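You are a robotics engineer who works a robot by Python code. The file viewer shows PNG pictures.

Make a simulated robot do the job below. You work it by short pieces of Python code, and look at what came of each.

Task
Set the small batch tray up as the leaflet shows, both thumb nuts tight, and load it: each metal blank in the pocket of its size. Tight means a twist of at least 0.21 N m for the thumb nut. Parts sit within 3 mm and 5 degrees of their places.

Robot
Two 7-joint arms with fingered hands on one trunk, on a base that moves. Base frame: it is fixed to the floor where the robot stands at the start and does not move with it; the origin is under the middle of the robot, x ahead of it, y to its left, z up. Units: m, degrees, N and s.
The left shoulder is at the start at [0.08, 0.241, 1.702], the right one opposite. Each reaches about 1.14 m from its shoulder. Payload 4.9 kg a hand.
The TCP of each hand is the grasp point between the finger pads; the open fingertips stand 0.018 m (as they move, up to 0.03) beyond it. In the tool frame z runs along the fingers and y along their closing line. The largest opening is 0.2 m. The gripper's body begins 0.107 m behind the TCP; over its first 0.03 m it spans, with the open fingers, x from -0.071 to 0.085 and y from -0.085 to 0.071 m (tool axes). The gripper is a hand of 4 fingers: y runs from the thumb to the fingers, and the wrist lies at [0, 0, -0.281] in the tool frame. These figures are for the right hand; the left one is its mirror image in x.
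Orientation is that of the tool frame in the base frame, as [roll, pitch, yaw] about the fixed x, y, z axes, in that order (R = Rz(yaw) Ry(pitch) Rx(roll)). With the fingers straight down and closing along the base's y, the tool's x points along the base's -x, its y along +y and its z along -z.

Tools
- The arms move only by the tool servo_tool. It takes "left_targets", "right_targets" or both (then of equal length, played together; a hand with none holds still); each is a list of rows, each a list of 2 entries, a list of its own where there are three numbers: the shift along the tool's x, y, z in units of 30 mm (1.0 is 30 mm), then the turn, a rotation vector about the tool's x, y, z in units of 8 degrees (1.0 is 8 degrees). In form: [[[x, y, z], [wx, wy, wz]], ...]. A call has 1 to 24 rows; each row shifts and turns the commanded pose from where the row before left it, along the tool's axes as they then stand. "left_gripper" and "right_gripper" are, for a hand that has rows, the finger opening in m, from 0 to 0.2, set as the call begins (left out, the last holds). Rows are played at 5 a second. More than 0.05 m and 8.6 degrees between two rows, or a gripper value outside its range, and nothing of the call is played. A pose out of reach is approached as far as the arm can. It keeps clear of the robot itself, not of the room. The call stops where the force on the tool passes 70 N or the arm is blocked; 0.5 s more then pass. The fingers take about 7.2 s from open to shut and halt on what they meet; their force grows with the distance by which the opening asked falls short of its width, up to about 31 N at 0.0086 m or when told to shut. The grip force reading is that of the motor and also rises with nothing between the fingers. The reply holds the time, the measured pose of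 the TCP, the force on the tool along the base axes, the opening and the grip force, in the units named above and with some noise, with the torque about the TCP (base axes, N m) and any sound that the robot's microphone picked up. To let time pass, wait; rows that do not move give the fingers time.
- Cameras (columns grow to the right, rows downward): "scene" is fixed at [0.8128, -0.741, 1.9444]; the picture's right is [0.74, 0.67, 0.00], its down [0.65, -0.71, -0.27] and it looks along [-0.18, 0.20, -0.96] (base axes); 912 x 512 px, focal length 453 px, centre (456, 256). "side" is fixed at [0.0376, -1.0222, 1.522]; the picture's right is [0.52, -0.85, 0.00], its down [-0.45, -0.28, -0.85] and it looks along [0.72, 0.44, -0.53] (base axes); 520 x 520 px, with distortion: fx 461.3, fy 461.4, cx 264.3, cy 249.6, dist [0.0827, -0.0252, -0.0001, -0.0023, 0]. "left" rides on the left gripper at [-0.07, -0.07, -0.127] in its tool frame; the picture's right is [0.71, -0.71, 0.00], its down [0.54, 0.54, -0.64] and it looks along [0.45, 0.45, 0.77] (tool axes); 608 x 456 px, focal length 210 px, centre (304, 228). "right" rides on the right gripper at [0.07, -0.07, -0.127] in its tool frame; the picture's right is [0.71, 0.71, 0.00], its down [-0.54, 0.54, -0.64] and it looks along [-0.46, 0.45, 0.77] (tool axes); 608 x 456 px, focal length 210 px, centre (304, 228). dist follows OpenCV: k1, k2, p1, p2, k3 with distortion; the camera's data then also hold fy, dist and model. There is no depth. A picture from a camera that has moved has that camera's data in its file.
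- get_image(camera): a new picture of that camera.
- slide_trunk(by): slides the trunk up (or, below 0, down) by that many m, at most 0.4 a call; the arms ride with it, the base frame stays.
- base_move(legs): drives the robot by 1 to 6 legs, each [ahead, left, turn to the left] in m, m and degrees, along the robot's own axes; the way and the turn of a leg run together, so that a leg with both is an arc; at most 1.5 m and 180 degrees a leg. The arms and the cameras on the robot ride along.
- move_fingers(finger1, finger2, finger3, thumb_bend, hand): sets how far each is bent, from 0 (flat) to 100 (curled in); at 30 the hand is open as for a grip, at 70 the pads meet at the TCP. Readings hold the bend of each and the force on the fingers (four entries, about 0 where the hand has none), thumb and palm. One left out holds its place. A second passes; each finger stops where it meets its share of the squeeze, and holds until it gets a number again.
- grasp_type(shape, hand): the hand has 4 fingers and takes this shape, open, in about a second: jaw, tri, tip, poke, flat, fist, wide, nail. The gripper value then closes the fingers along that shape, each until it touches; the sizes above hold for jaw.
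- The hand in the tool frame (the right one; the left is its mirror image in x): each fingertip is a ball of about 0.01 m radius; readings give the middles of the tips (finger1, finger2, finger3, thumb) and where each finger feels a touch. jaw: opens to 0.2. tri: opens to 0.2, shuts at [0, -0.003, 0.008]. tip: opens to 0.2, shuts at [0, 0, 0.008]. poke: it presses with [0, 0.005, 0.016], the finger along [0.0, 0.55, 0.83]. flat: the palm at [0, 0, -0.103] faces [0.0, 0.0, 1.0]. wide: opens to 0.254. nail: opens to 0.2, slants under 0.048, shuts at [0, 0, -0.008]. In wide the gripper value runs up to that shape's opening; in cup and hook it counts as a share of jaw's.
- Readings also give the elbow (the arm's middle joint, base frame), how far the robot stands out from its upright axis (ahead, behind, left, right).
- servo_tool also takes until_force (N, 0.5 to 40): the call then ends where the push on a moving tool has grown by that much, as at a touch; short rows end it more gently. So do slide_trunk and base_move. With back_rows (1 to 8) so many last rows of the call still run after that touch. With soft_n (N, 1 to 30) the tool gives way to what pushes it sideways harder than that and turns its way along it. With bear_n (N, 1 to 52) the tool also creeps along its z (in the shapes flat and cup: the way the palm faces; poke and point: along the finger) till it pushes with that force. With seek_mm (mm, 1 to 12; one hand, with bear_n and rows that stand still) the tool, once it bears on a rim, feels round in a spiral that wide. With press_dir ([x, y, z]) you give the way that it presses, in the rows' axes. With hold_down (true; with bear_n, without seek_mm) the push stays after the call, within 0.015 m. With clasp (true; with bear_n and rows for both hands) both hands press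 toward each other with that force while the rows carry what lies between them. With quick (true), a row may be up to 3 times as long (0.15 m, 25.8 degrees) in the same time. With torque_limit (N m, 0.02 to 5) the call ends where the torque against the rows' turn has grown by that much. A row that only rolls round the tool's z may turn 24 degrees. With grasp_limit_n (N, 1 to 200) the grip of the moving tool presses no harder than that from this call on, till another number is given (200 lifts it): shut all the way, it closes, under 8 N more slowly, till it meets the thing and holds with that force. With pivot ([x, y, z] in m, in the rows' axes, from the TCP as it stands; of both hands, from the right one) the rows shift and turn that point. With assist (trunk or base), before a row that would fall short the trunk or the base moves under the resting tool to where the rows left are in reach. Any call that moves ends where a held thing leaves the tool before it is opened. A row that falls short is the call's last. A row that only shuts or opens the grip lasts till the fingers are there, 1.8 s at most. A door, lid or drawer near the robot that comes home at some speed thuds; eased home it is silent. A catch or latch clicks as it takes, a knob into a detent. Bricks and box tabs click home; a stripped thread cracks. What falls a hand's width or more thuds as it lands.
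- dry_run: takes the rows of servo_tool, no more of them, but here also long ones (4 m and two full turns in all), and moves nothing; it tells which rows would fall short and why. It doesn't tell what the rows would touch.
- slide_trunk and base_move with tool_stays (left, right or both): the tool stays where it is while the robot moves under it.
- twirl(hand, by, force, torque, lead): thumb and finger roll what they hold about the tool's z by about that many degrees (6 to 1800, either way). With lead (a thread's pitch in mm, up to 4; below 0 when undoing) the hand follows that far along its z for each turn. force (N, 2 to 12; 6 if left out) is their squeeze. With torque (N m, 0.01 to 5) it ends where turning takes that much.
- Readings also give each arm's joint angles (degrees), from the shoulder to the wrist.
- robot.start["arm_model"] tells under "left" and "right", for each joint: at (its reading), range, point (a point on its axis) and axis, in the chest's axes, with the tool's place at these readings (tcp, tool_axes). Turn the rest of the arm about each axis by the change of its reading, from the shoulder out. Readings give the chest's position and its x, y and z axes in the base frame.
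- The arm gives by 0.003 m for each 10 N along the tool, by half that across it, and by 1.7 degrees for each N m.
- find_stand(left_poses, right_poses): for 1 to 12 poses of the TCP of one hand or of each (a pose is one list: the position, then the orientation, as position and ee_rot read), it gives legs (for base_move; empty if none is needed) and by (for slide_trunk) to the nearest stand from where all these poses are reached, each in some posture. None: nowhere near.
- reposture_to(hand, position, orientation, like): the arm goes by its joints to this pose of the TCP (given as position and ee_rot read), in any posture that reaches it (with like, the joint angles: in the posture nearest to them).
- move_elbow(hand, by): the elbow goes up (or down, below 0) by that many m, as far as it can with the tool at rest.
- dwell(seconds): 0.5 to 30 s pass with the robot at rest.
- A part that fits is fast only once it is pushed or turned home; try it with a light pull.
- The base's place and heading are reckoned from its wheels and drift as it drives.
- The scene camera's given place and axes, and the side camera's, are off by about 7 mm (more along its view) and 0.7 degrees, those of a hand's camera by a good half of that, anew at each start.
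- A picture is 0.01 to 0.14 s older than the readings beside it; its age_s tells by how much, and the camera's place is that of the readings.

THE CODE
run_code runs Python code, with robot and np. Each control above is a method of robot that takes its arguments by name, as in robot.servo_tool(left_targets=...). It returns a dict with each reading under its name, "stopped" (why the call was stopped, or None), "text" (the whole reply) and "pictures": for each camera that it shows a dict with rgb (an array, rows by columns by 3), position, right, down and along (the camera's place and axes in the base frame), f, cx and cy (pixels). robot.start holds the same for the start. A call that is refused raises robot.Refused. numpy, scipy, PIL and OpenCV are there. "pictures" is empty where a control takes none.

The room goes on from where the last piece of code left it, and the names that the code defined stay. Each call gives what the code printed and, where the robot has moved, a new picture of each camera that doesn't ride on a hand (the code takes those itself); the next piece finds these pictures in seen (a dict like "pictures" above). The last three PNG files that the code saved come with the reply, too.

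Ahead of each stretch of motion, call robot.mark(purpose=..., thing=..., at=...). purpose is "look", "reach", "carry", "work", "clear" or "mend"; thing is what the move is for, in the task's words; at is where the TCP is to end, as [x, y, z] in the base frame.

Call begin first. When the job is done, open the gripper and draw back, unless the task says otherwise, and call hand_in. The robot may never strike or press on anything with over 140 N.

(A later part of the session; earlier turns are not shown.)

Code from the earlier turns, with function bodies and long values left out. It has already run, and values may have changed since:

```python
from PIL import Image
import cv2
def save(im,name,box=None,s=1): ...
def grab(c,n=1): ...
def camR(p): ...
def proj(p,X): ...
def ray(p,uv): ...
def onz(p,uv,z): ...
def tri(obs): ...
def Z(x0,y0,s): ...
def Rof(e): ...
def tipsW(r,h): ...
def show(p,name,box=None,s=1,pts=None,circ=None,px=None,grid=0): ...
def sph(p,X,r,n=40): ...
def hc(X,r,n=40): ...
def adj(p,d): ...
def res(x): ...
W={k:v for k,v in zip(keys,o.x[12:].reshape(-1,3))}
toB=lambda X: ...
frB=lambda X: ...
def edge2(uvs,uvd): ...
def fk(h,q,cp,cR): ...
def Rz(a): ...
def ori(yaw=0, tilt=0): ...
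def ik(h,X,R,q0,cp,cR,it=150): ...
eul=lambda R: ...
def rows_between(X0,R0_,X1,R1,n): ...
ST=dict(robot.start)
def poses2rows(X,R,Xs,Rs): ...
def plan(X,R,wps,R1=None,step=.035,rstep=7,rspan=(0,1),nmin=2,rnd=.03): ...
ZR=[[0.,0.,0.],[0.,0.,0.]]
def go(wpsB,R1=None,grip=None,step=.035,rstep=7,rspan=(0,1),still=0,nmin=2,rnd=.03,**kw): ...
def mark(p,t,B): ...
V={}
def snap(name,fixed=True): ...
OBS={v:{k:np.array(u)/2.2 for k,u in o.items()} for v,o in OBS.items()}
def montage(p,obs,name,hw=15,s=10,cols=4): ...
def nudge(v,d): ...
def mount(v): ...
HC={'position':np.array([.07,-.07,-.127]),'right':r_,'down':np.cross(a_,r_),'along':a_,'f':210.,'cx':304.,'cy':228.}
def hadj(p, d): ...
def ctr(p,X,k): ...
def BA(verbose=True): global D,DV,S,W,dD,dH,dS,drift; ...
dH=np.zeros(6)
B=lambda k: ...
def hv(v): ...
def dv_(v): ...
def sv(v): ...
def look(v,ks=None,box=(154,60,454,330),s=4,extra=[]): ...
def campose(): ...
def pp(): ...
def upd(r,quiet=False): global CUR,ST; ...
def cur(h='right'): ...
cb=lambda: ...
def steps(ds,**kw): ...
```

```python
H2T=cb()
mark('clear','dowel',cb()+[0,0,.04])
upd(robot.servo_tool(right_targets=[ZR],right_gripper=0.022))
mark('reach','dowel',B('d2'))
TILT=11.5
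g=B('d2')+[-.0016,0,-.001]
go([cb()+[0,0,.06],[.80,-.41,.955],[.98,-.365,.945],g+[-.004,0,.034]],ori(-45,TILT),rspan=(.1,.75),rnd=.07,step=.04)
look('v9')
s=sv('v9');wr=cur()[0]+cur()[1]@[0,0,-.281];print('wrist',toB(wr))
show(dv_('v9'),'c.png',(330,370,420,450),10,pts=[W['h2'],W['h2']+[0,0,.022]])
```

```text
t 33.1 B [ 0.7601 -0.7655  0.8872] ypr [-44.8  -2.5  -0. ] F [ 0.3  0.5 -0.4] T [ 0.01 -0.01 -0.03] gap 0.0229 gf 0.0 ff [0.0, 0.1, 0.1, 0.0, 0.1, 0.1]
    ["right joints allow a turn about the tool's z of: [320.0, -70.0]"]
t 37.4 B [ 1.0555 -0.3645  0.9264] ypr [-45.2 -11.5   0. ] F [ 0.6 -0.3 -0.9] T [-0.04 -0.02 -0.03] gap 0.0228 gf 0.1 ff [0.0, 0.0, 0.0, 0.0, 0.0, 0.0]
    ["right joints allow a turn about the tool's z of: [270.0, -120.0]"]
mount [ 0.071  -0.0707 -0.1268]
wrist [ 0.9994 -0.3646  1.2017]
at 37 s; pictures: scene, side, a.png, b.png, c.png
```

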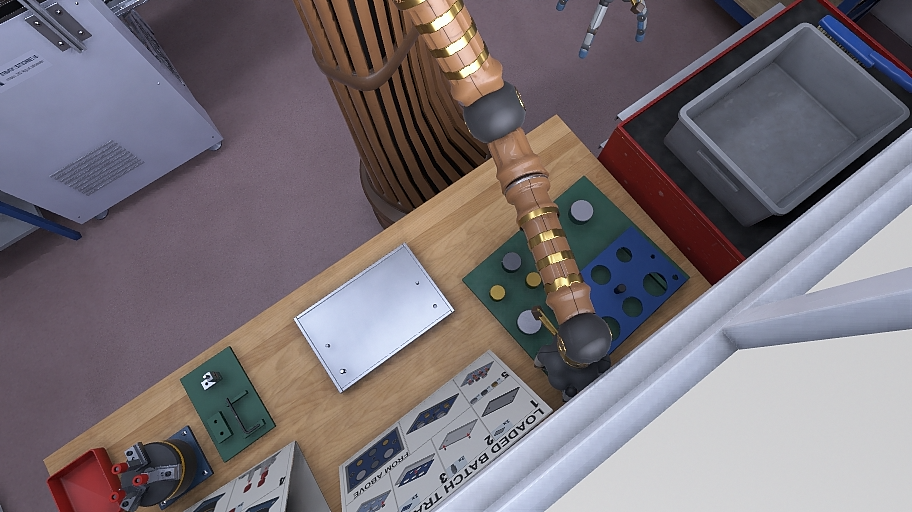

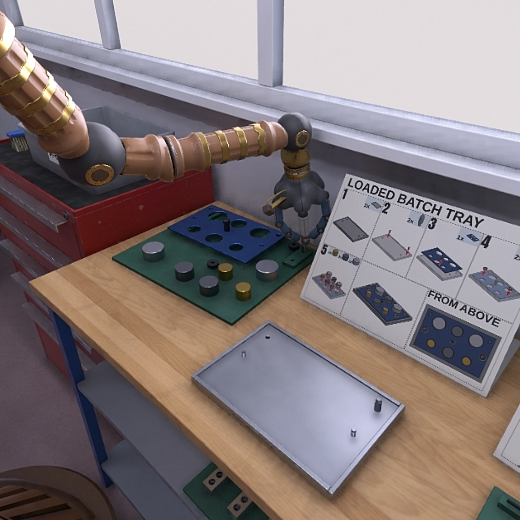

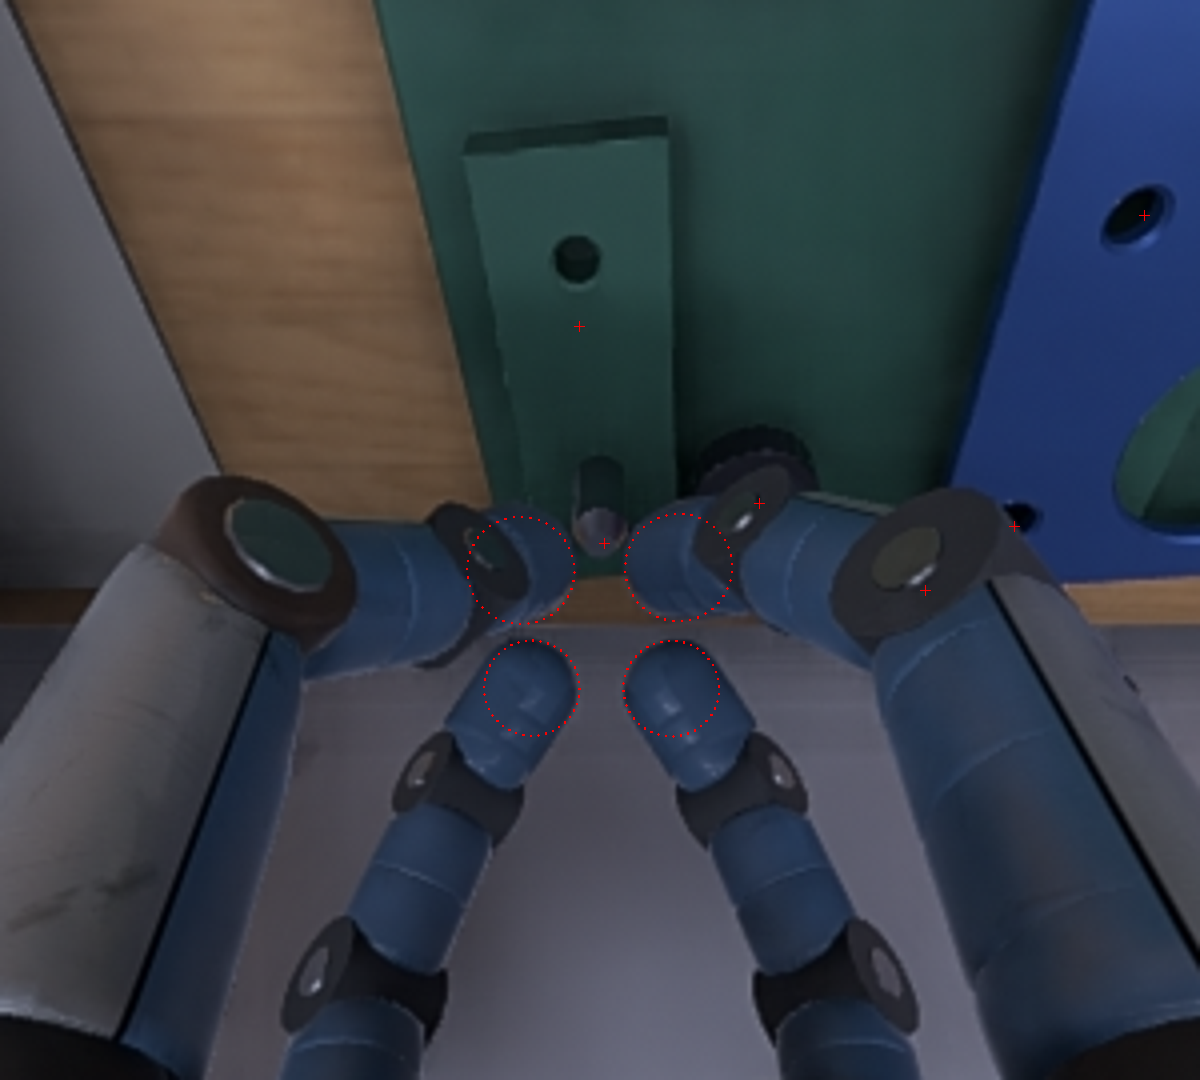

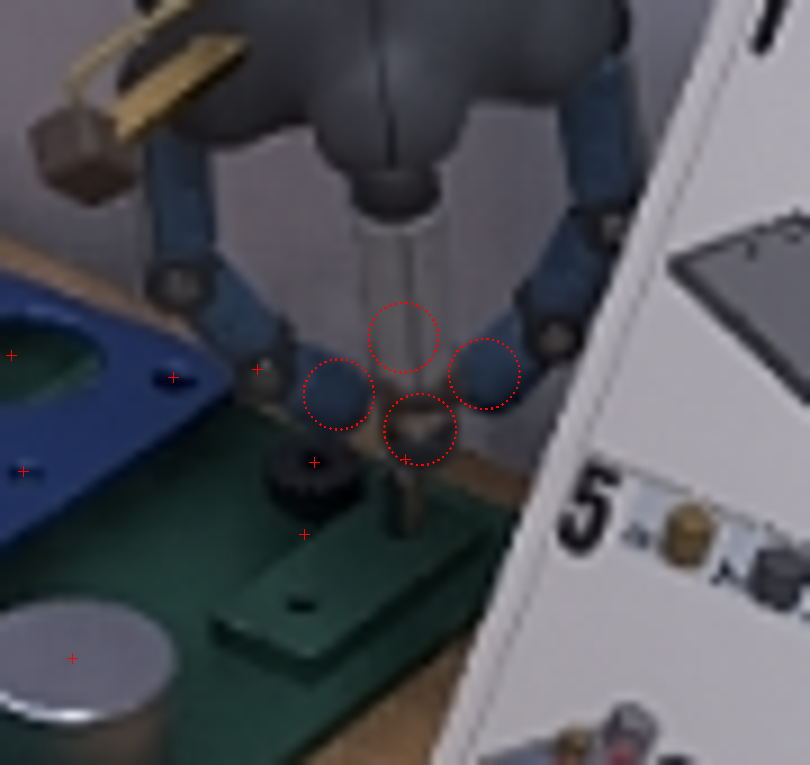

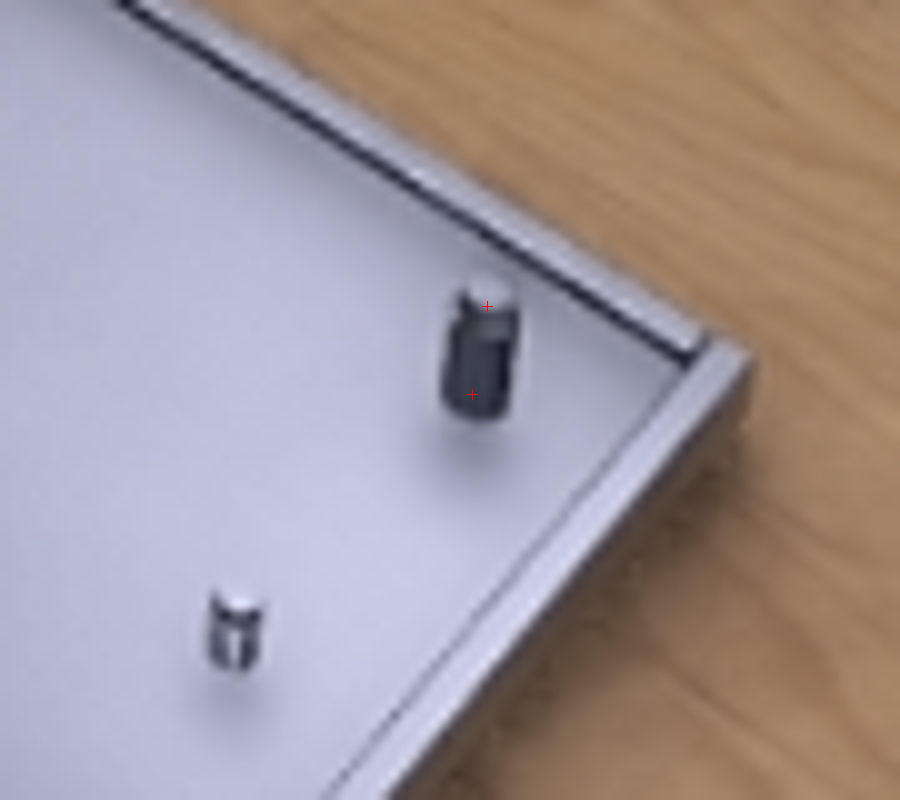

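```python
g=np.array([1.0555,-.3636,.8925])
go([g+[0,0,.02],g],ori(-45,TILT),step=.01,until_force=6)
upd(robot.servo_tool(right_targets=[ZR],right_gripper=0.0,grasp_limit_n=20))
G2=cur();snap('v10')
mark('carry','dowel',B('h1')+[0,0,.025])
go([cb()+[0,0,.03]],step=.01)
look('v11',['d2','n2'])
M=Image.new('RGB',(1440,720))
for i,v in enumerate(['v5','v10','v11']): M.paste(show(hv(v),None,(284,190,324,250),12),(480*i,0))
M.save('c.png')
```

```text
t 39.2 B [ 1.0555 -0.3648  0.8938] ypr [-45.2 -11.5   0. ] F [ 0.2 -0.4  2.5] T [-0.01  0.06  0.06] gap 0.0228 gf 0.1 ff [0.3, 0.0, 0.0, 0.1, 1.4, 0.0]
    ['right_touch: [[0.0184, -0.0063, 0.0187], -, -, [0.0062, -0.021, 0.0186]]', "right joints allow a turn about the tool's z of: [270.0, -120.0]"]
t 40.7 B [ 1.054  -0.3647  0.8914] ypr [-45.3 -11.4   0. ] F [-2.2 -0.1 -0.1] T [-0.01  0.11  0.  ] gap 0.0084 gf 20.2 ff [19.8, 17.5, 17.8, 0.0, 19.2, 0.1]
    ['right_touch: [[0.0063, -0.0004, 0.0076], [-0.0003, 0.0058, 0.0061], [-0.006, 0.0005, 0.0074], [-0.0003, -0.0059, 0.0086]]', "right joints allow a turn about the tool's z of: [270.0, -120.0]"]
t 42.0 B [ 1.0543 -0.3634  0.9229] ypr [-45.3 -11.7   0. ] F [-0.1  0.2  0.3] T [-0.03 -0.02 -0.02] gap 0.0084 gf 19.9 ff [19.2, 17.9, 18.3, 0.0, 18.0, 0.1]
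    ['right_touch: [[0.0061, -0.0003, 0.0081], [0.0002, 0.006, 0.0058], [-0.0058, 0.0, 0.0068], [-0.0001, -0.0065, 0.0081]]', "right joints allow a turn about the tool's z of: [270.0, -120.0]"]
mount [ 0.0701 -0.0688 -0.1277]
at 42 s; pictures: scene, side, a.png, b.png, c.png
```

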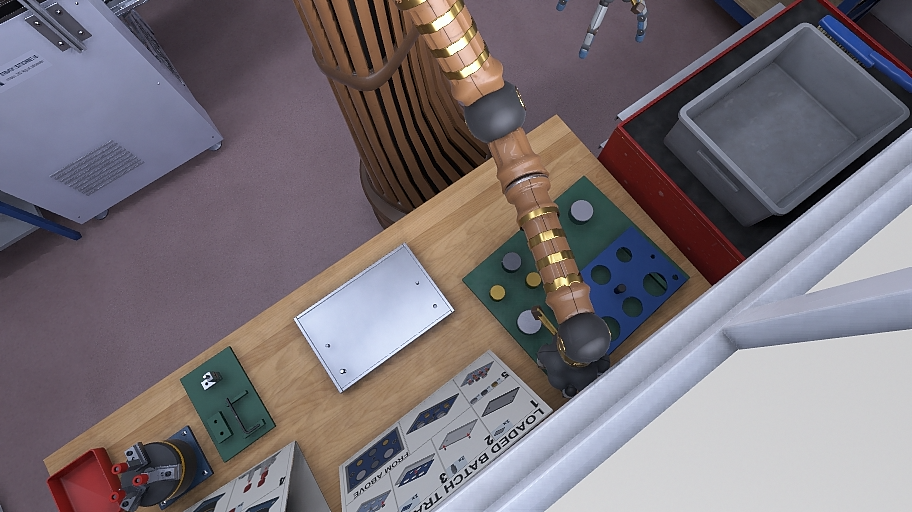

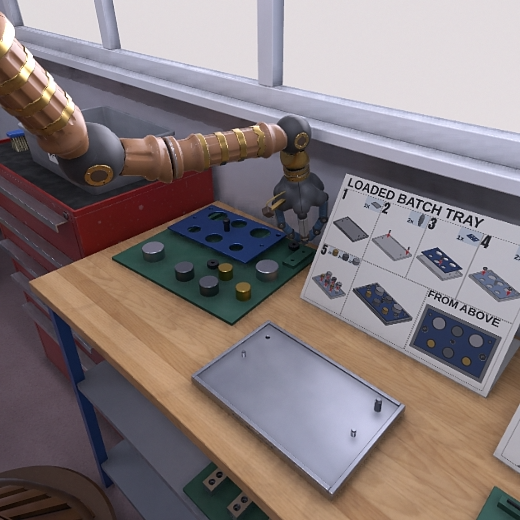

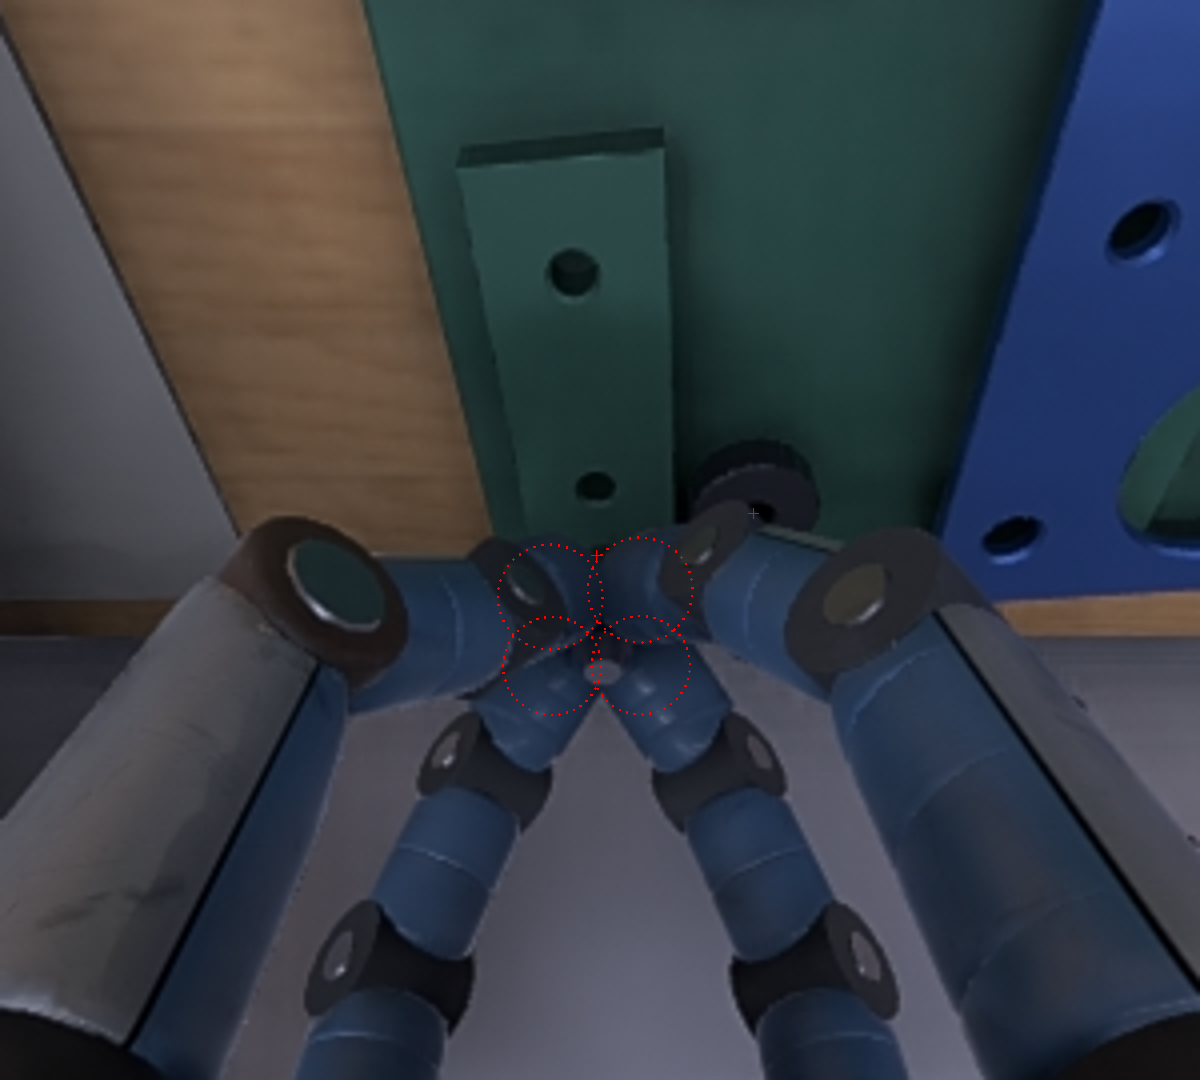

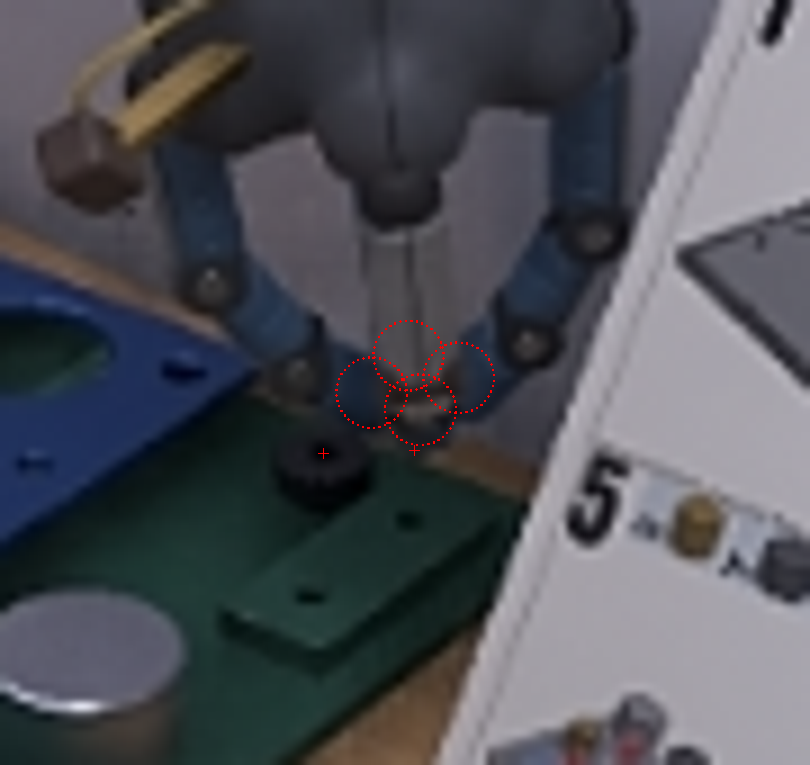

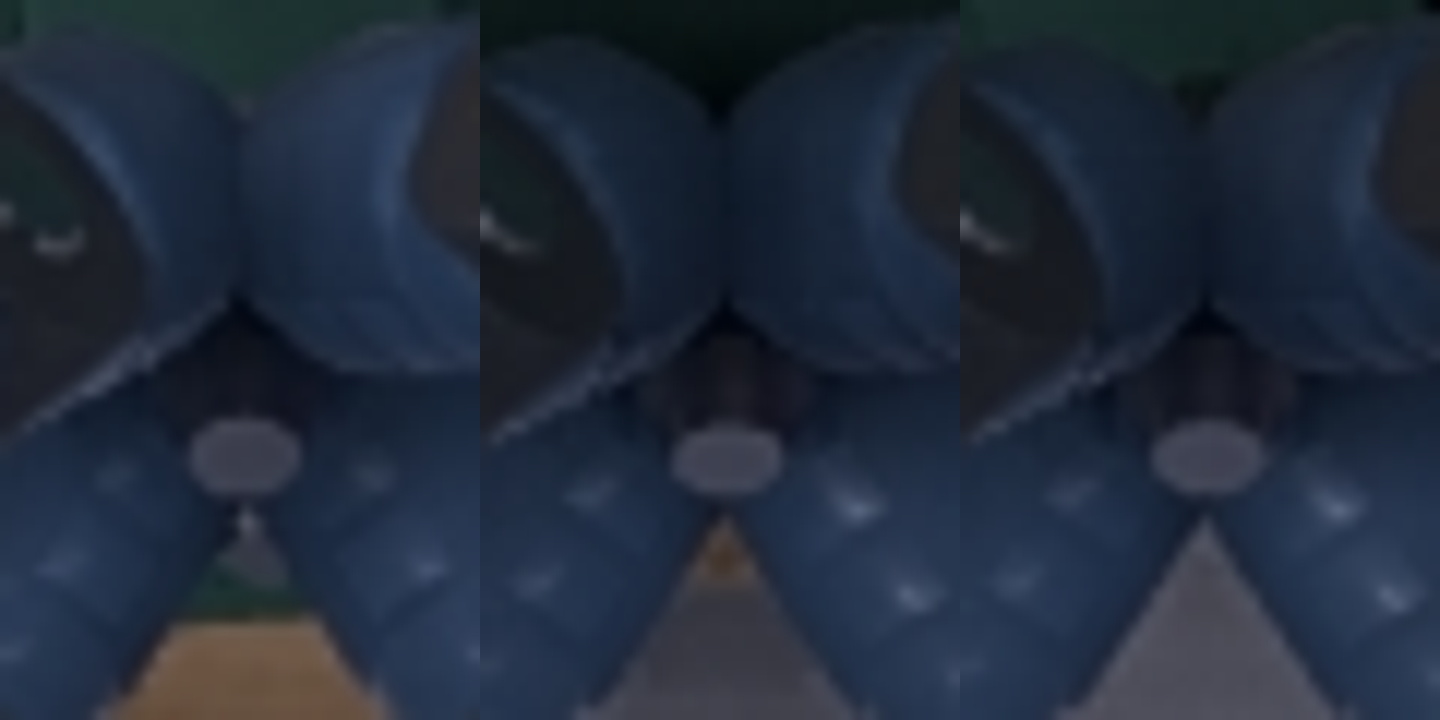

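```python
go([[.97,-.368,.95],[.80,-.40,.955],B('h1')+[-.001,0,.06]],ori(-45,8.5),rnd=.08,rspan=(.3,1))
look('v12')
def ell(v,c,hw=7):
    im=V[v]['r']['rgb'].astype(float).mean(2)
    up=cv2.resize(im[c[1]-hw:c[1]+hw,c[0]-hw:c[0]+hw],None,fx=16,fy=16,interpolation=cv2.INTER_CUBIC)
    hi=np.median(up[hw*16-20:hw*16+20,hw*16-20:hw*16+20]);lo=np.median(up)
    cs,_=cv2.findContours((up>(hi+lo)/2).astype(np.uint8),0,1);cc=max(cs,key=len)
    (x,y),(a,b),an=cv2.fitEllipse(cc);return np.array([c[0]-hw+x/16,c[1]-hw+y/16,a/16,b/16,an,np.degrees(np.arccos(a/b))])
for v in ['v6','v7','v8','v12']: print(v,ell(v,(304,228)))
```

```text
t 45.0 B [ 0.7615 -0.5134  0.9234] ypr [-44.6  -8.4  -0.1] F [-0.   0.7  0.4] T [ 0.01 -0.01 -0.02] gap 0.0083 gf 20.1 ff [18.9, 16.6, 18.4, 0.0, 18.9, 0.0]
    ['right_touch: [[0.0057, -0.0009, 0.008], [0.0, 0.0052, 0.0053], [-0.0064, 0.0003, 0.0066], [0.0003, -0.0065, 0.0084]]', "right joints allow a turn about the tool's z of: [240.0, -170.0]"]
mount [ 0.0702 -0.069  -0.1254]
v6 [304.2782 228.5035   6.9528   9.5681  88.3868  43.393 ]
v7 [304.4723 228.0822   6.8216   9.7267  88.1966  45.466 ]
v8 [304.3093 228.8878   6.7251   9.6695  87.4454  45.9333]
v12 [304.4625 228.0625   6.5478   9.6109  87.1587  47.0557]
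at 45 s; pictures: scene, side, a.png, b.png
```

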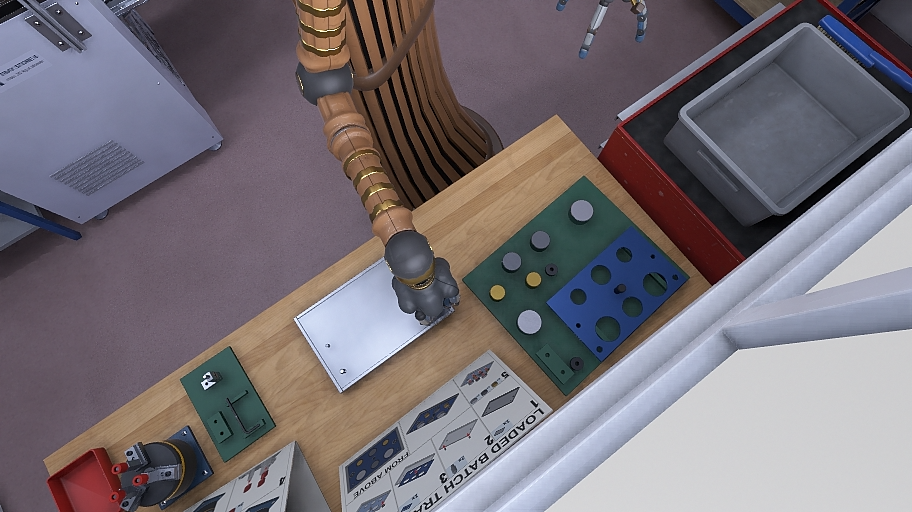

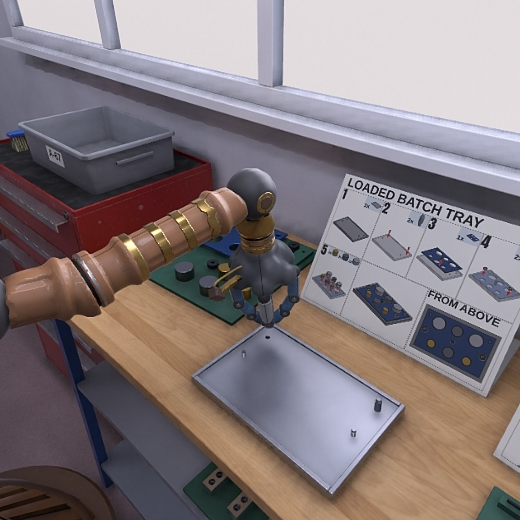

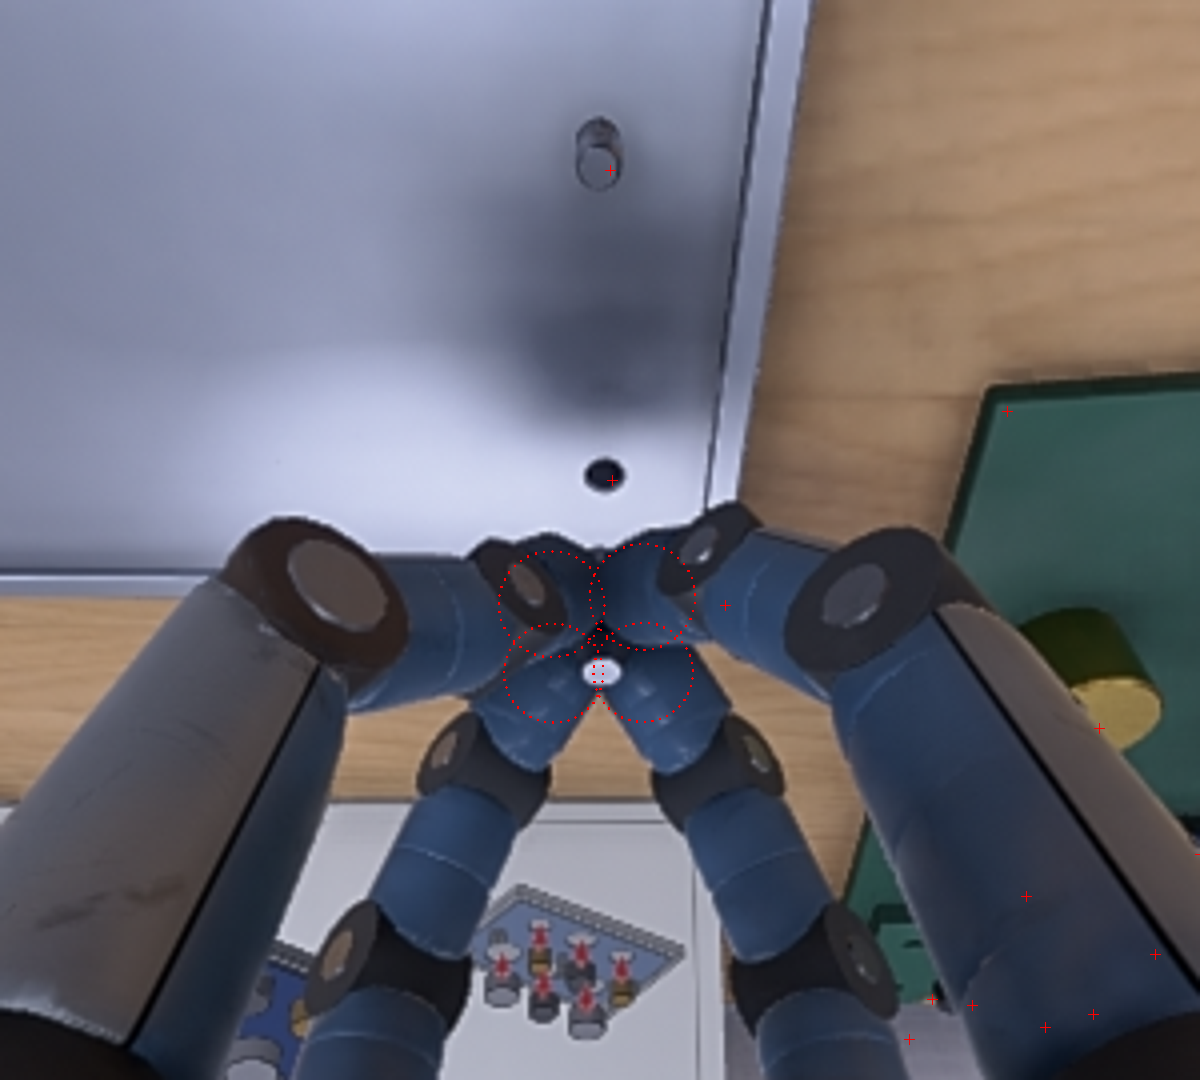

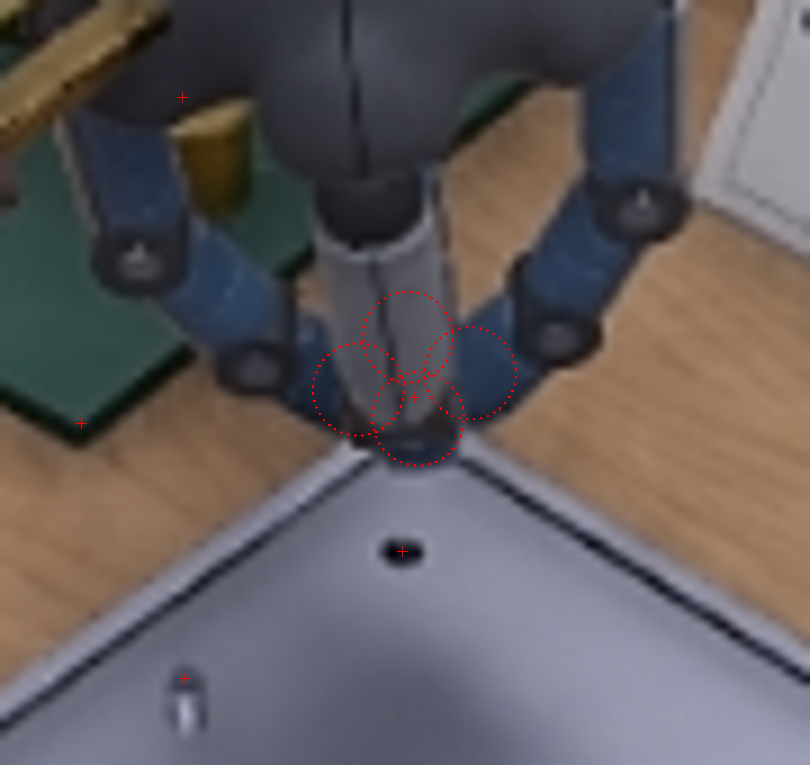

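```python
def relcam():
    X,R=cur();h=hadj(HC,dH);p=dict(h);p['position']=X+R@h['position'];p['right'],p['down'],p['along']=(R@camR(h)).T;return p
zz=Z(154,60,4)
hm=toB(onz(relcam(),zz(604,475),.8647));print(hm,toB(onz(relcam(),zz(599,167),.8772)))
OBS['v12']={'h1':zz(604,475),'st1':zz(599,167),'mat1':zz(983,403)}
h=np.array([.7612-.0011,-.5116,.8647])
go([h+[0,0,.037]],ori(-45,7.5),step=.012,still=1)
e=h-cb()
steps([[e[0],e[1],-.002]]+[[0,0,-.0015]]*8,until_force=6)
```

```text
[ 0.761  -0.5121  0.8647] [ 0.6918 -0.5138  0.8772]
t 45.7 B [ 0.7604 -0.5095  0.9032] ypr [-45.1  -7.4  -0.1] F [-0.2 -0.1  0.7] T [ 0.   -0.01  0.03] gap 0.0083 gf 19.8 ff [18.8, 16.7, 18.5, 0.1, 18.8, 0.0]
    ['right_touch: [[0.0063, -0.0017, 0.0078], [-0.0006, 0.0062, 0.0056], [-0.0063, -0.0004, 0.007], [-0.0003, -0.0056, 0.0085]]', "right joints allow a turn about the tool's z of: [240.0, -170.0]"]
t 48.3 B [ 0.7602 -0.5119  0.8923] ypr [-45.   -7.3  -0. ] F [-0.1  1.9 -0.2] T [ 0.07 -0.02 -0.03] gap 0.0088 gf 20.1 ff [20.8, 17.5, 18.1, 0.1, 18.7, 0.0]
    ['right_touch: [[0.0064, -0.0001, 0.0078], [-0.0001, 0.0061, 0.0052], [-0.0063, -0.0002, 0.0072], [-0.0004, -0.0059, 0.0082]]', "right joints allow a turn about the tool's z of: [240.0, -170.0]", "stopped in row 9 (right hand): the force on the tool changed by as much as was asked; the commanded pose now lies on the row's line, as far along as the tool got"]
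at 48 s; pictures: scene, side
```

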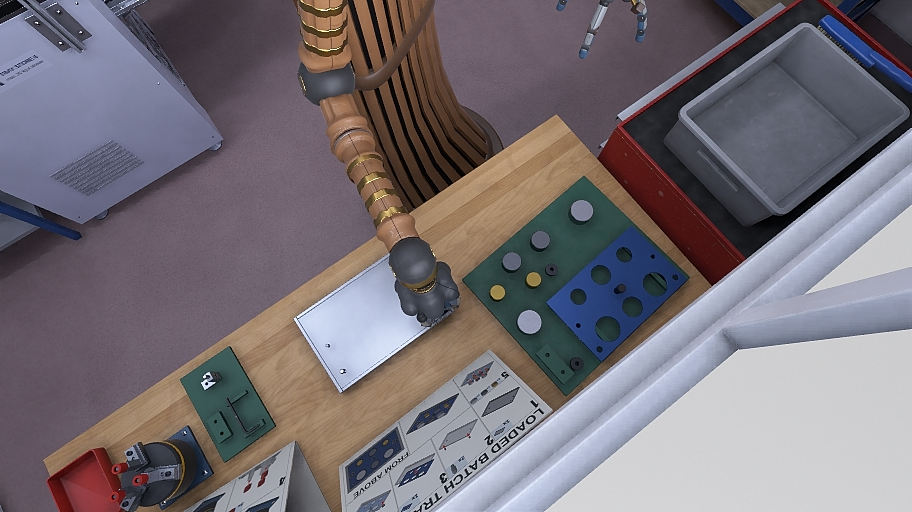

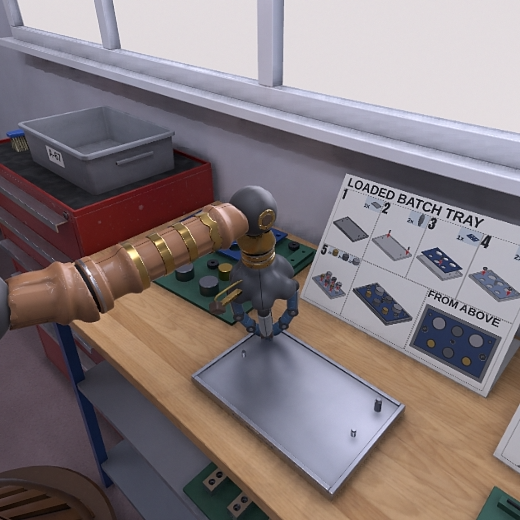

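```python
mark('work','dowel',B('h1')+[0,0,.022])
steps([[0,.0005,-.001]]+[[0,0,-.001]]*12,until_force=17)
```

```text
t 51.6 B [ 0.7603 -0.511   0.8863] ypr [-45.1  -7.5  -0.2] F [-1.8  0.4  3.8] T [0.01 0.03 0.  ] gap 0.0095 gf 20.4 ff [21.8, 16.5, 18.8, 0.0, 20.3, 0.0]
    ['right_touch: [[0.006, -0.0013, 0.0076], [-0.0003, 0.0064, 0.0059], [-0.0065, -0.0001, 0.0067], [0.0002, -0.0057, 0.0083]]', "right joints allow a turn about the tool's z of: [240.0, -170.0]", 'heard: snap', "stopped in row 13 (right hand): the force on the tool changed by as much as was asked; the commanded pose now lies on the row's line, as far along as the tool got"]
at 52 s; pictures: scene, side
```

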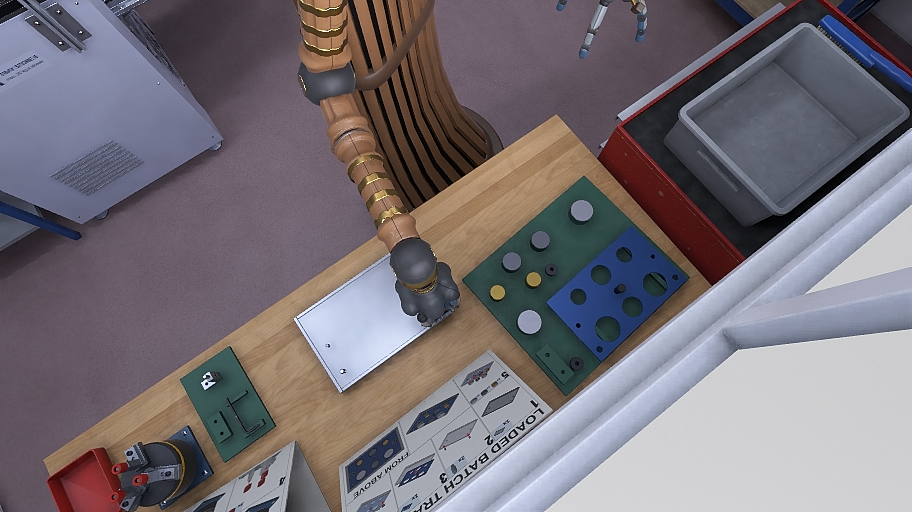

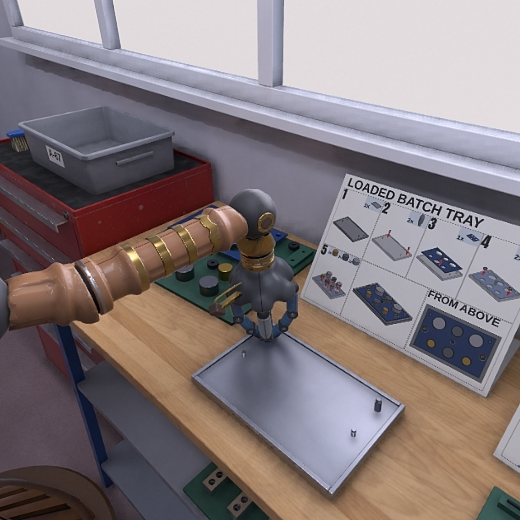

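```python
z0=cb()[2]
steps([[0,0,.0014]]*2+[[0,0,0]]*3)
H1T=cb()
if ST['right_ft_force'][2]<-1 and cb()[2]-z0<.002:
    mark('clear','dowel',cb()+[0,0,.04])
    upd(robot.servo_tool(right_targets=[ZR],right_gripper=0.022))
    mark('reach','pocket plate',B('knob')-[0,0,.009])
    go([cb()+[0,0,.07],[.93,-.22,.965],B('knob')+[0,0,.04]],ori(-40.25,0),grip=.04,rspan=(.1,.9),rnd=.06,step=.04)
    look('v13')
    show(hv('v13'),'c.png',None,2.2,pts=list(W.values()))
```

```text
t 53.1 B [ 0.7609 -0.5119  0.8873] ypr [-45.1  -7.5  -0.1] F [ 0.1  1.  -3.1] T [ 0.02 -0.02 -0.01] gap 0.0092 gf 19.9 ff [20.3, 16.0, 18.5, 0.0, 18.3, 0.0]
    ['right_touch: [[0.0056, -0.0005, 0.0081], [-0.0009, 0.0059, 0.007], [-0.0062, 0.0, 0.0072], [0.0002, -0.0055, 0.0086]]', "right joints allow a turn about the tool's z of: [240.0, -170.0]"]
t 54.3 B [ 0.7603 -0.5108  0.8878] ypr [-45.2  -7.5  -0.2] F [-0.4  0.9 -0.6] T [-0.02  0.02 -0.02] gap 0.022 gf 0.1 ff [0.0, 0.0, 0.0, 0.0, 0.0, 0.0]
    ["right joints allow a turn about the tool's z of: [240.0, -170.0]"]
t 58.1 B [ 0.9879 -0.1465  0.9528] ypr [-40.4  -0.    0.4] F [-0.1 -0.4  1.4] T [-0.02  0.01  0.03] gap 0.0405 gf 0.0 ff [0.1, 0.1, 0.0, 0.1, 0.0, 0.1]
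    ["right joints allow a turn about the tool's z of: [240.0, -130.0]"]
mount [ 0.0715 -0.0682 -0.1271]
at 58 s; pictures: scene, side, a.png, b.png, c.png
```

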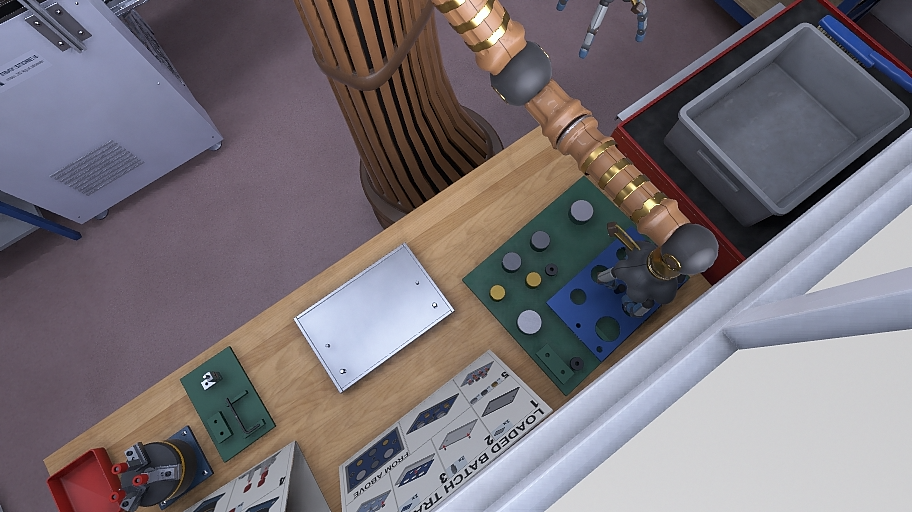

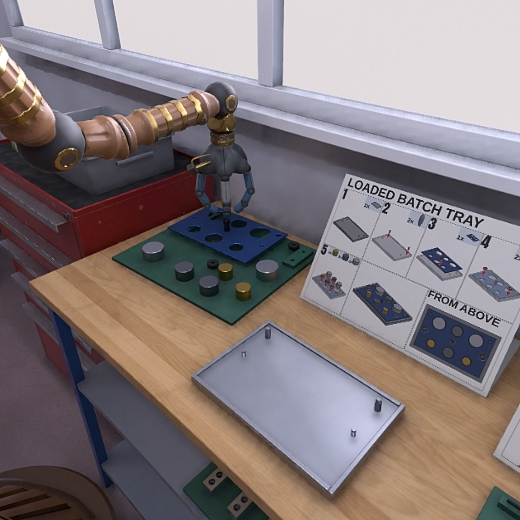

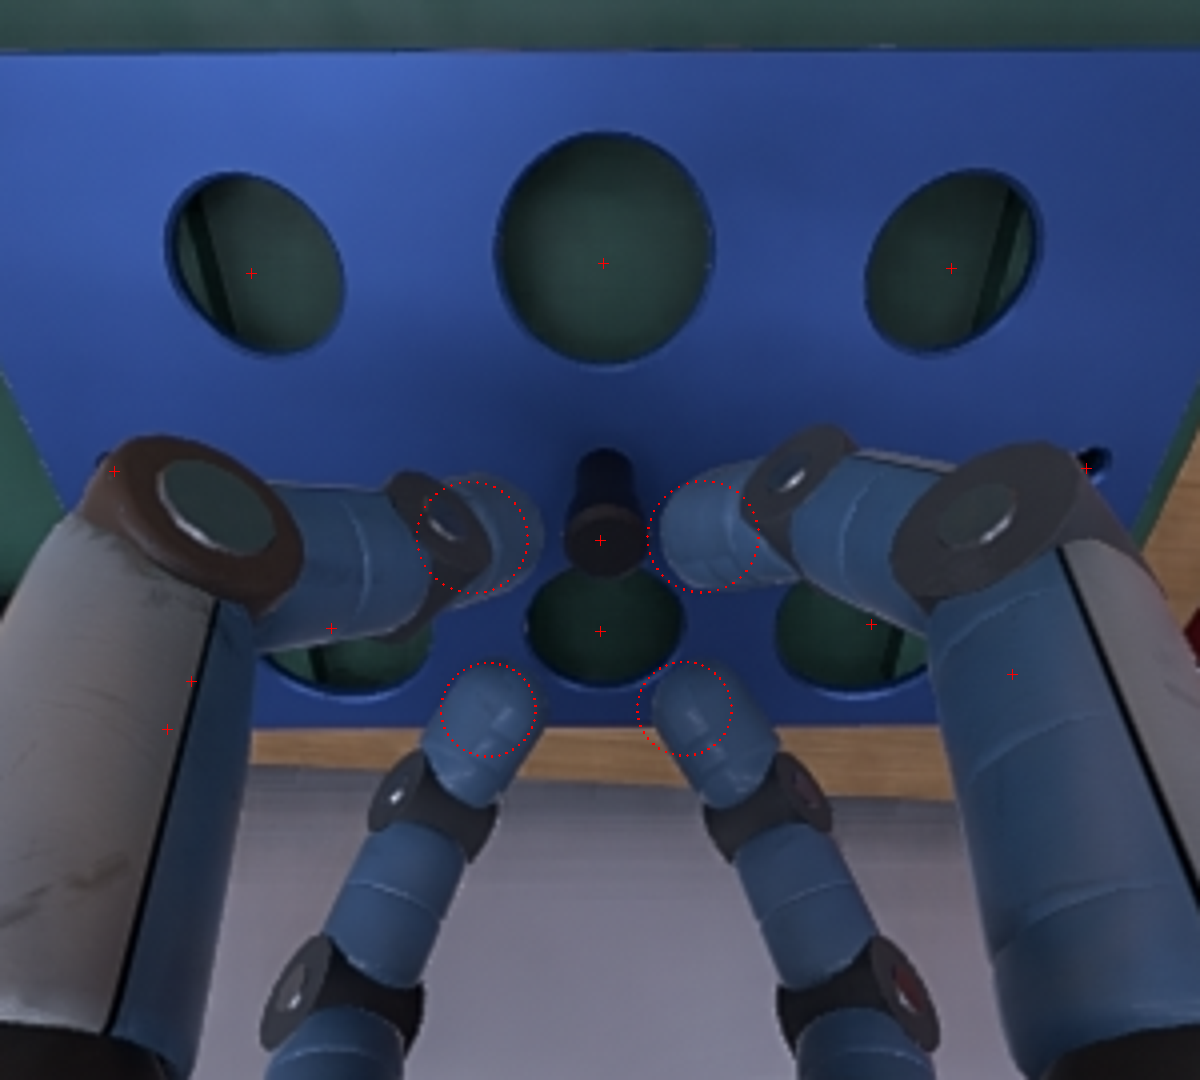

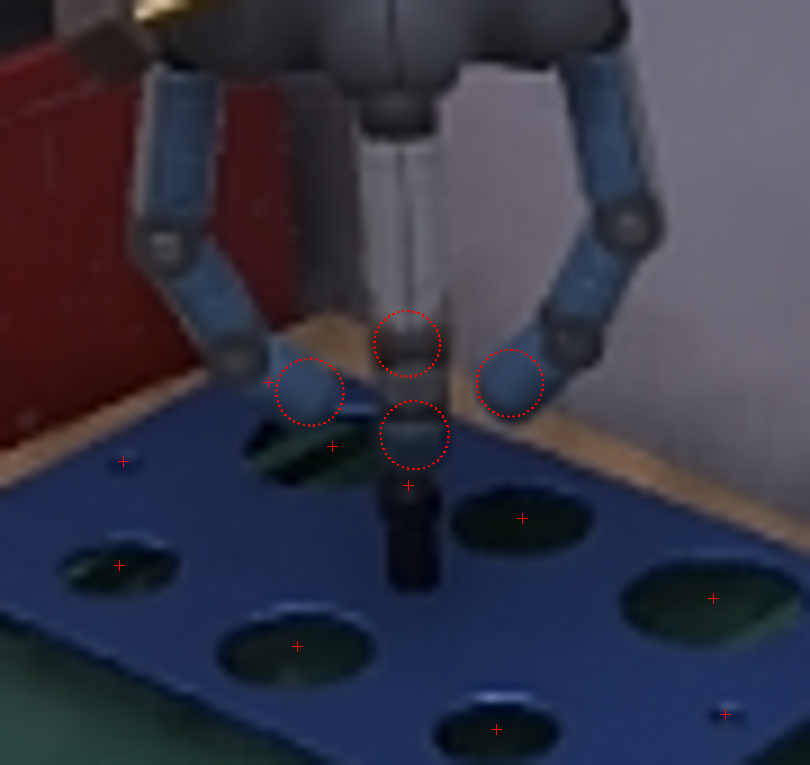

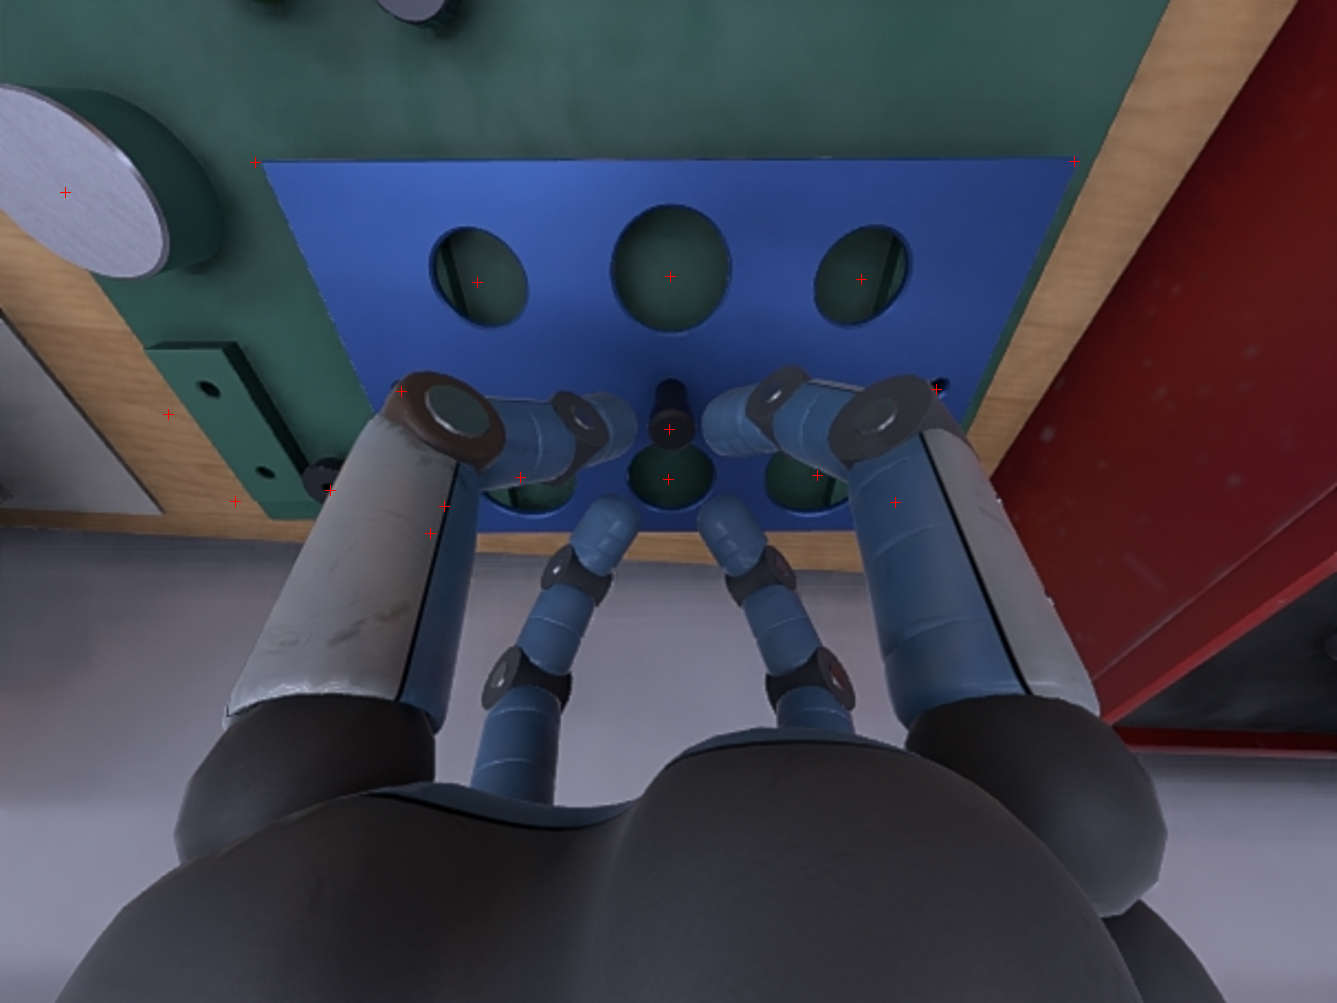

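```python
zz=Z(154,60,4)
k=toB(onz(relcam(),zz(606,548),.9108));print(k,B('knob'))
g=np.array([(k[0]+B('knob')[0])/2,(k[1]+B('knob')[1])/2,.902])
go([g+[0,0,.03],g],ori(-40.25,0),step=.014,until_force=6)
upd(robot.servo_tool(right_targets=[ZR],right_gripper=0.0,grasp_limit_n=200))
G3=cur()
look('v14')
show(hv('v14'),'c.png',None,2.2,pts=list(W.values()))
```

```text
[ 0.9892 -0.1442  0.9108] [ 0.9873 -0.1445  0.9105]
t 60.7 B [ 0.9876 -0.1435  0.9008] ypr [-40.    0.2  -0.2] F [ 0.2 -0.8 -0.4] T [0.01 0.03 0.01] gap 0.0405 gf 0.0 ff [0.0, 0.1, 0.0, 0.1, 0.1, 0.1]
    ["right joints allow a turn about the tool's z of: [240.0, -130.0]"]
t 63.3 B [ 0.9877 -0.1436  0.9002] ypr [-40.1   0.1  -0.3] F [ 0.4  0.1 -3.1] T [-0.05 -0.04 -0.05] gap 0.0117 gf 28.1 ff [18.0, 18.9, 21.2, 0.0, 20.7, 0.1]
    ['right_touch: [[0.0085, -0.001, 0.0078], [-0.0002, 0.0072, 0.0078], [-0.0074, -0.0009, 0.0082], [0.0004, -0.0088, 0.0078]]', "right joints allow a turn about the tool's z of: [240.0, -130.0]"]
mount [ 0.0698 -0.0697 -0.1266]
at 63 s; pictures: scene, side, a.png, b.png, c.png
```

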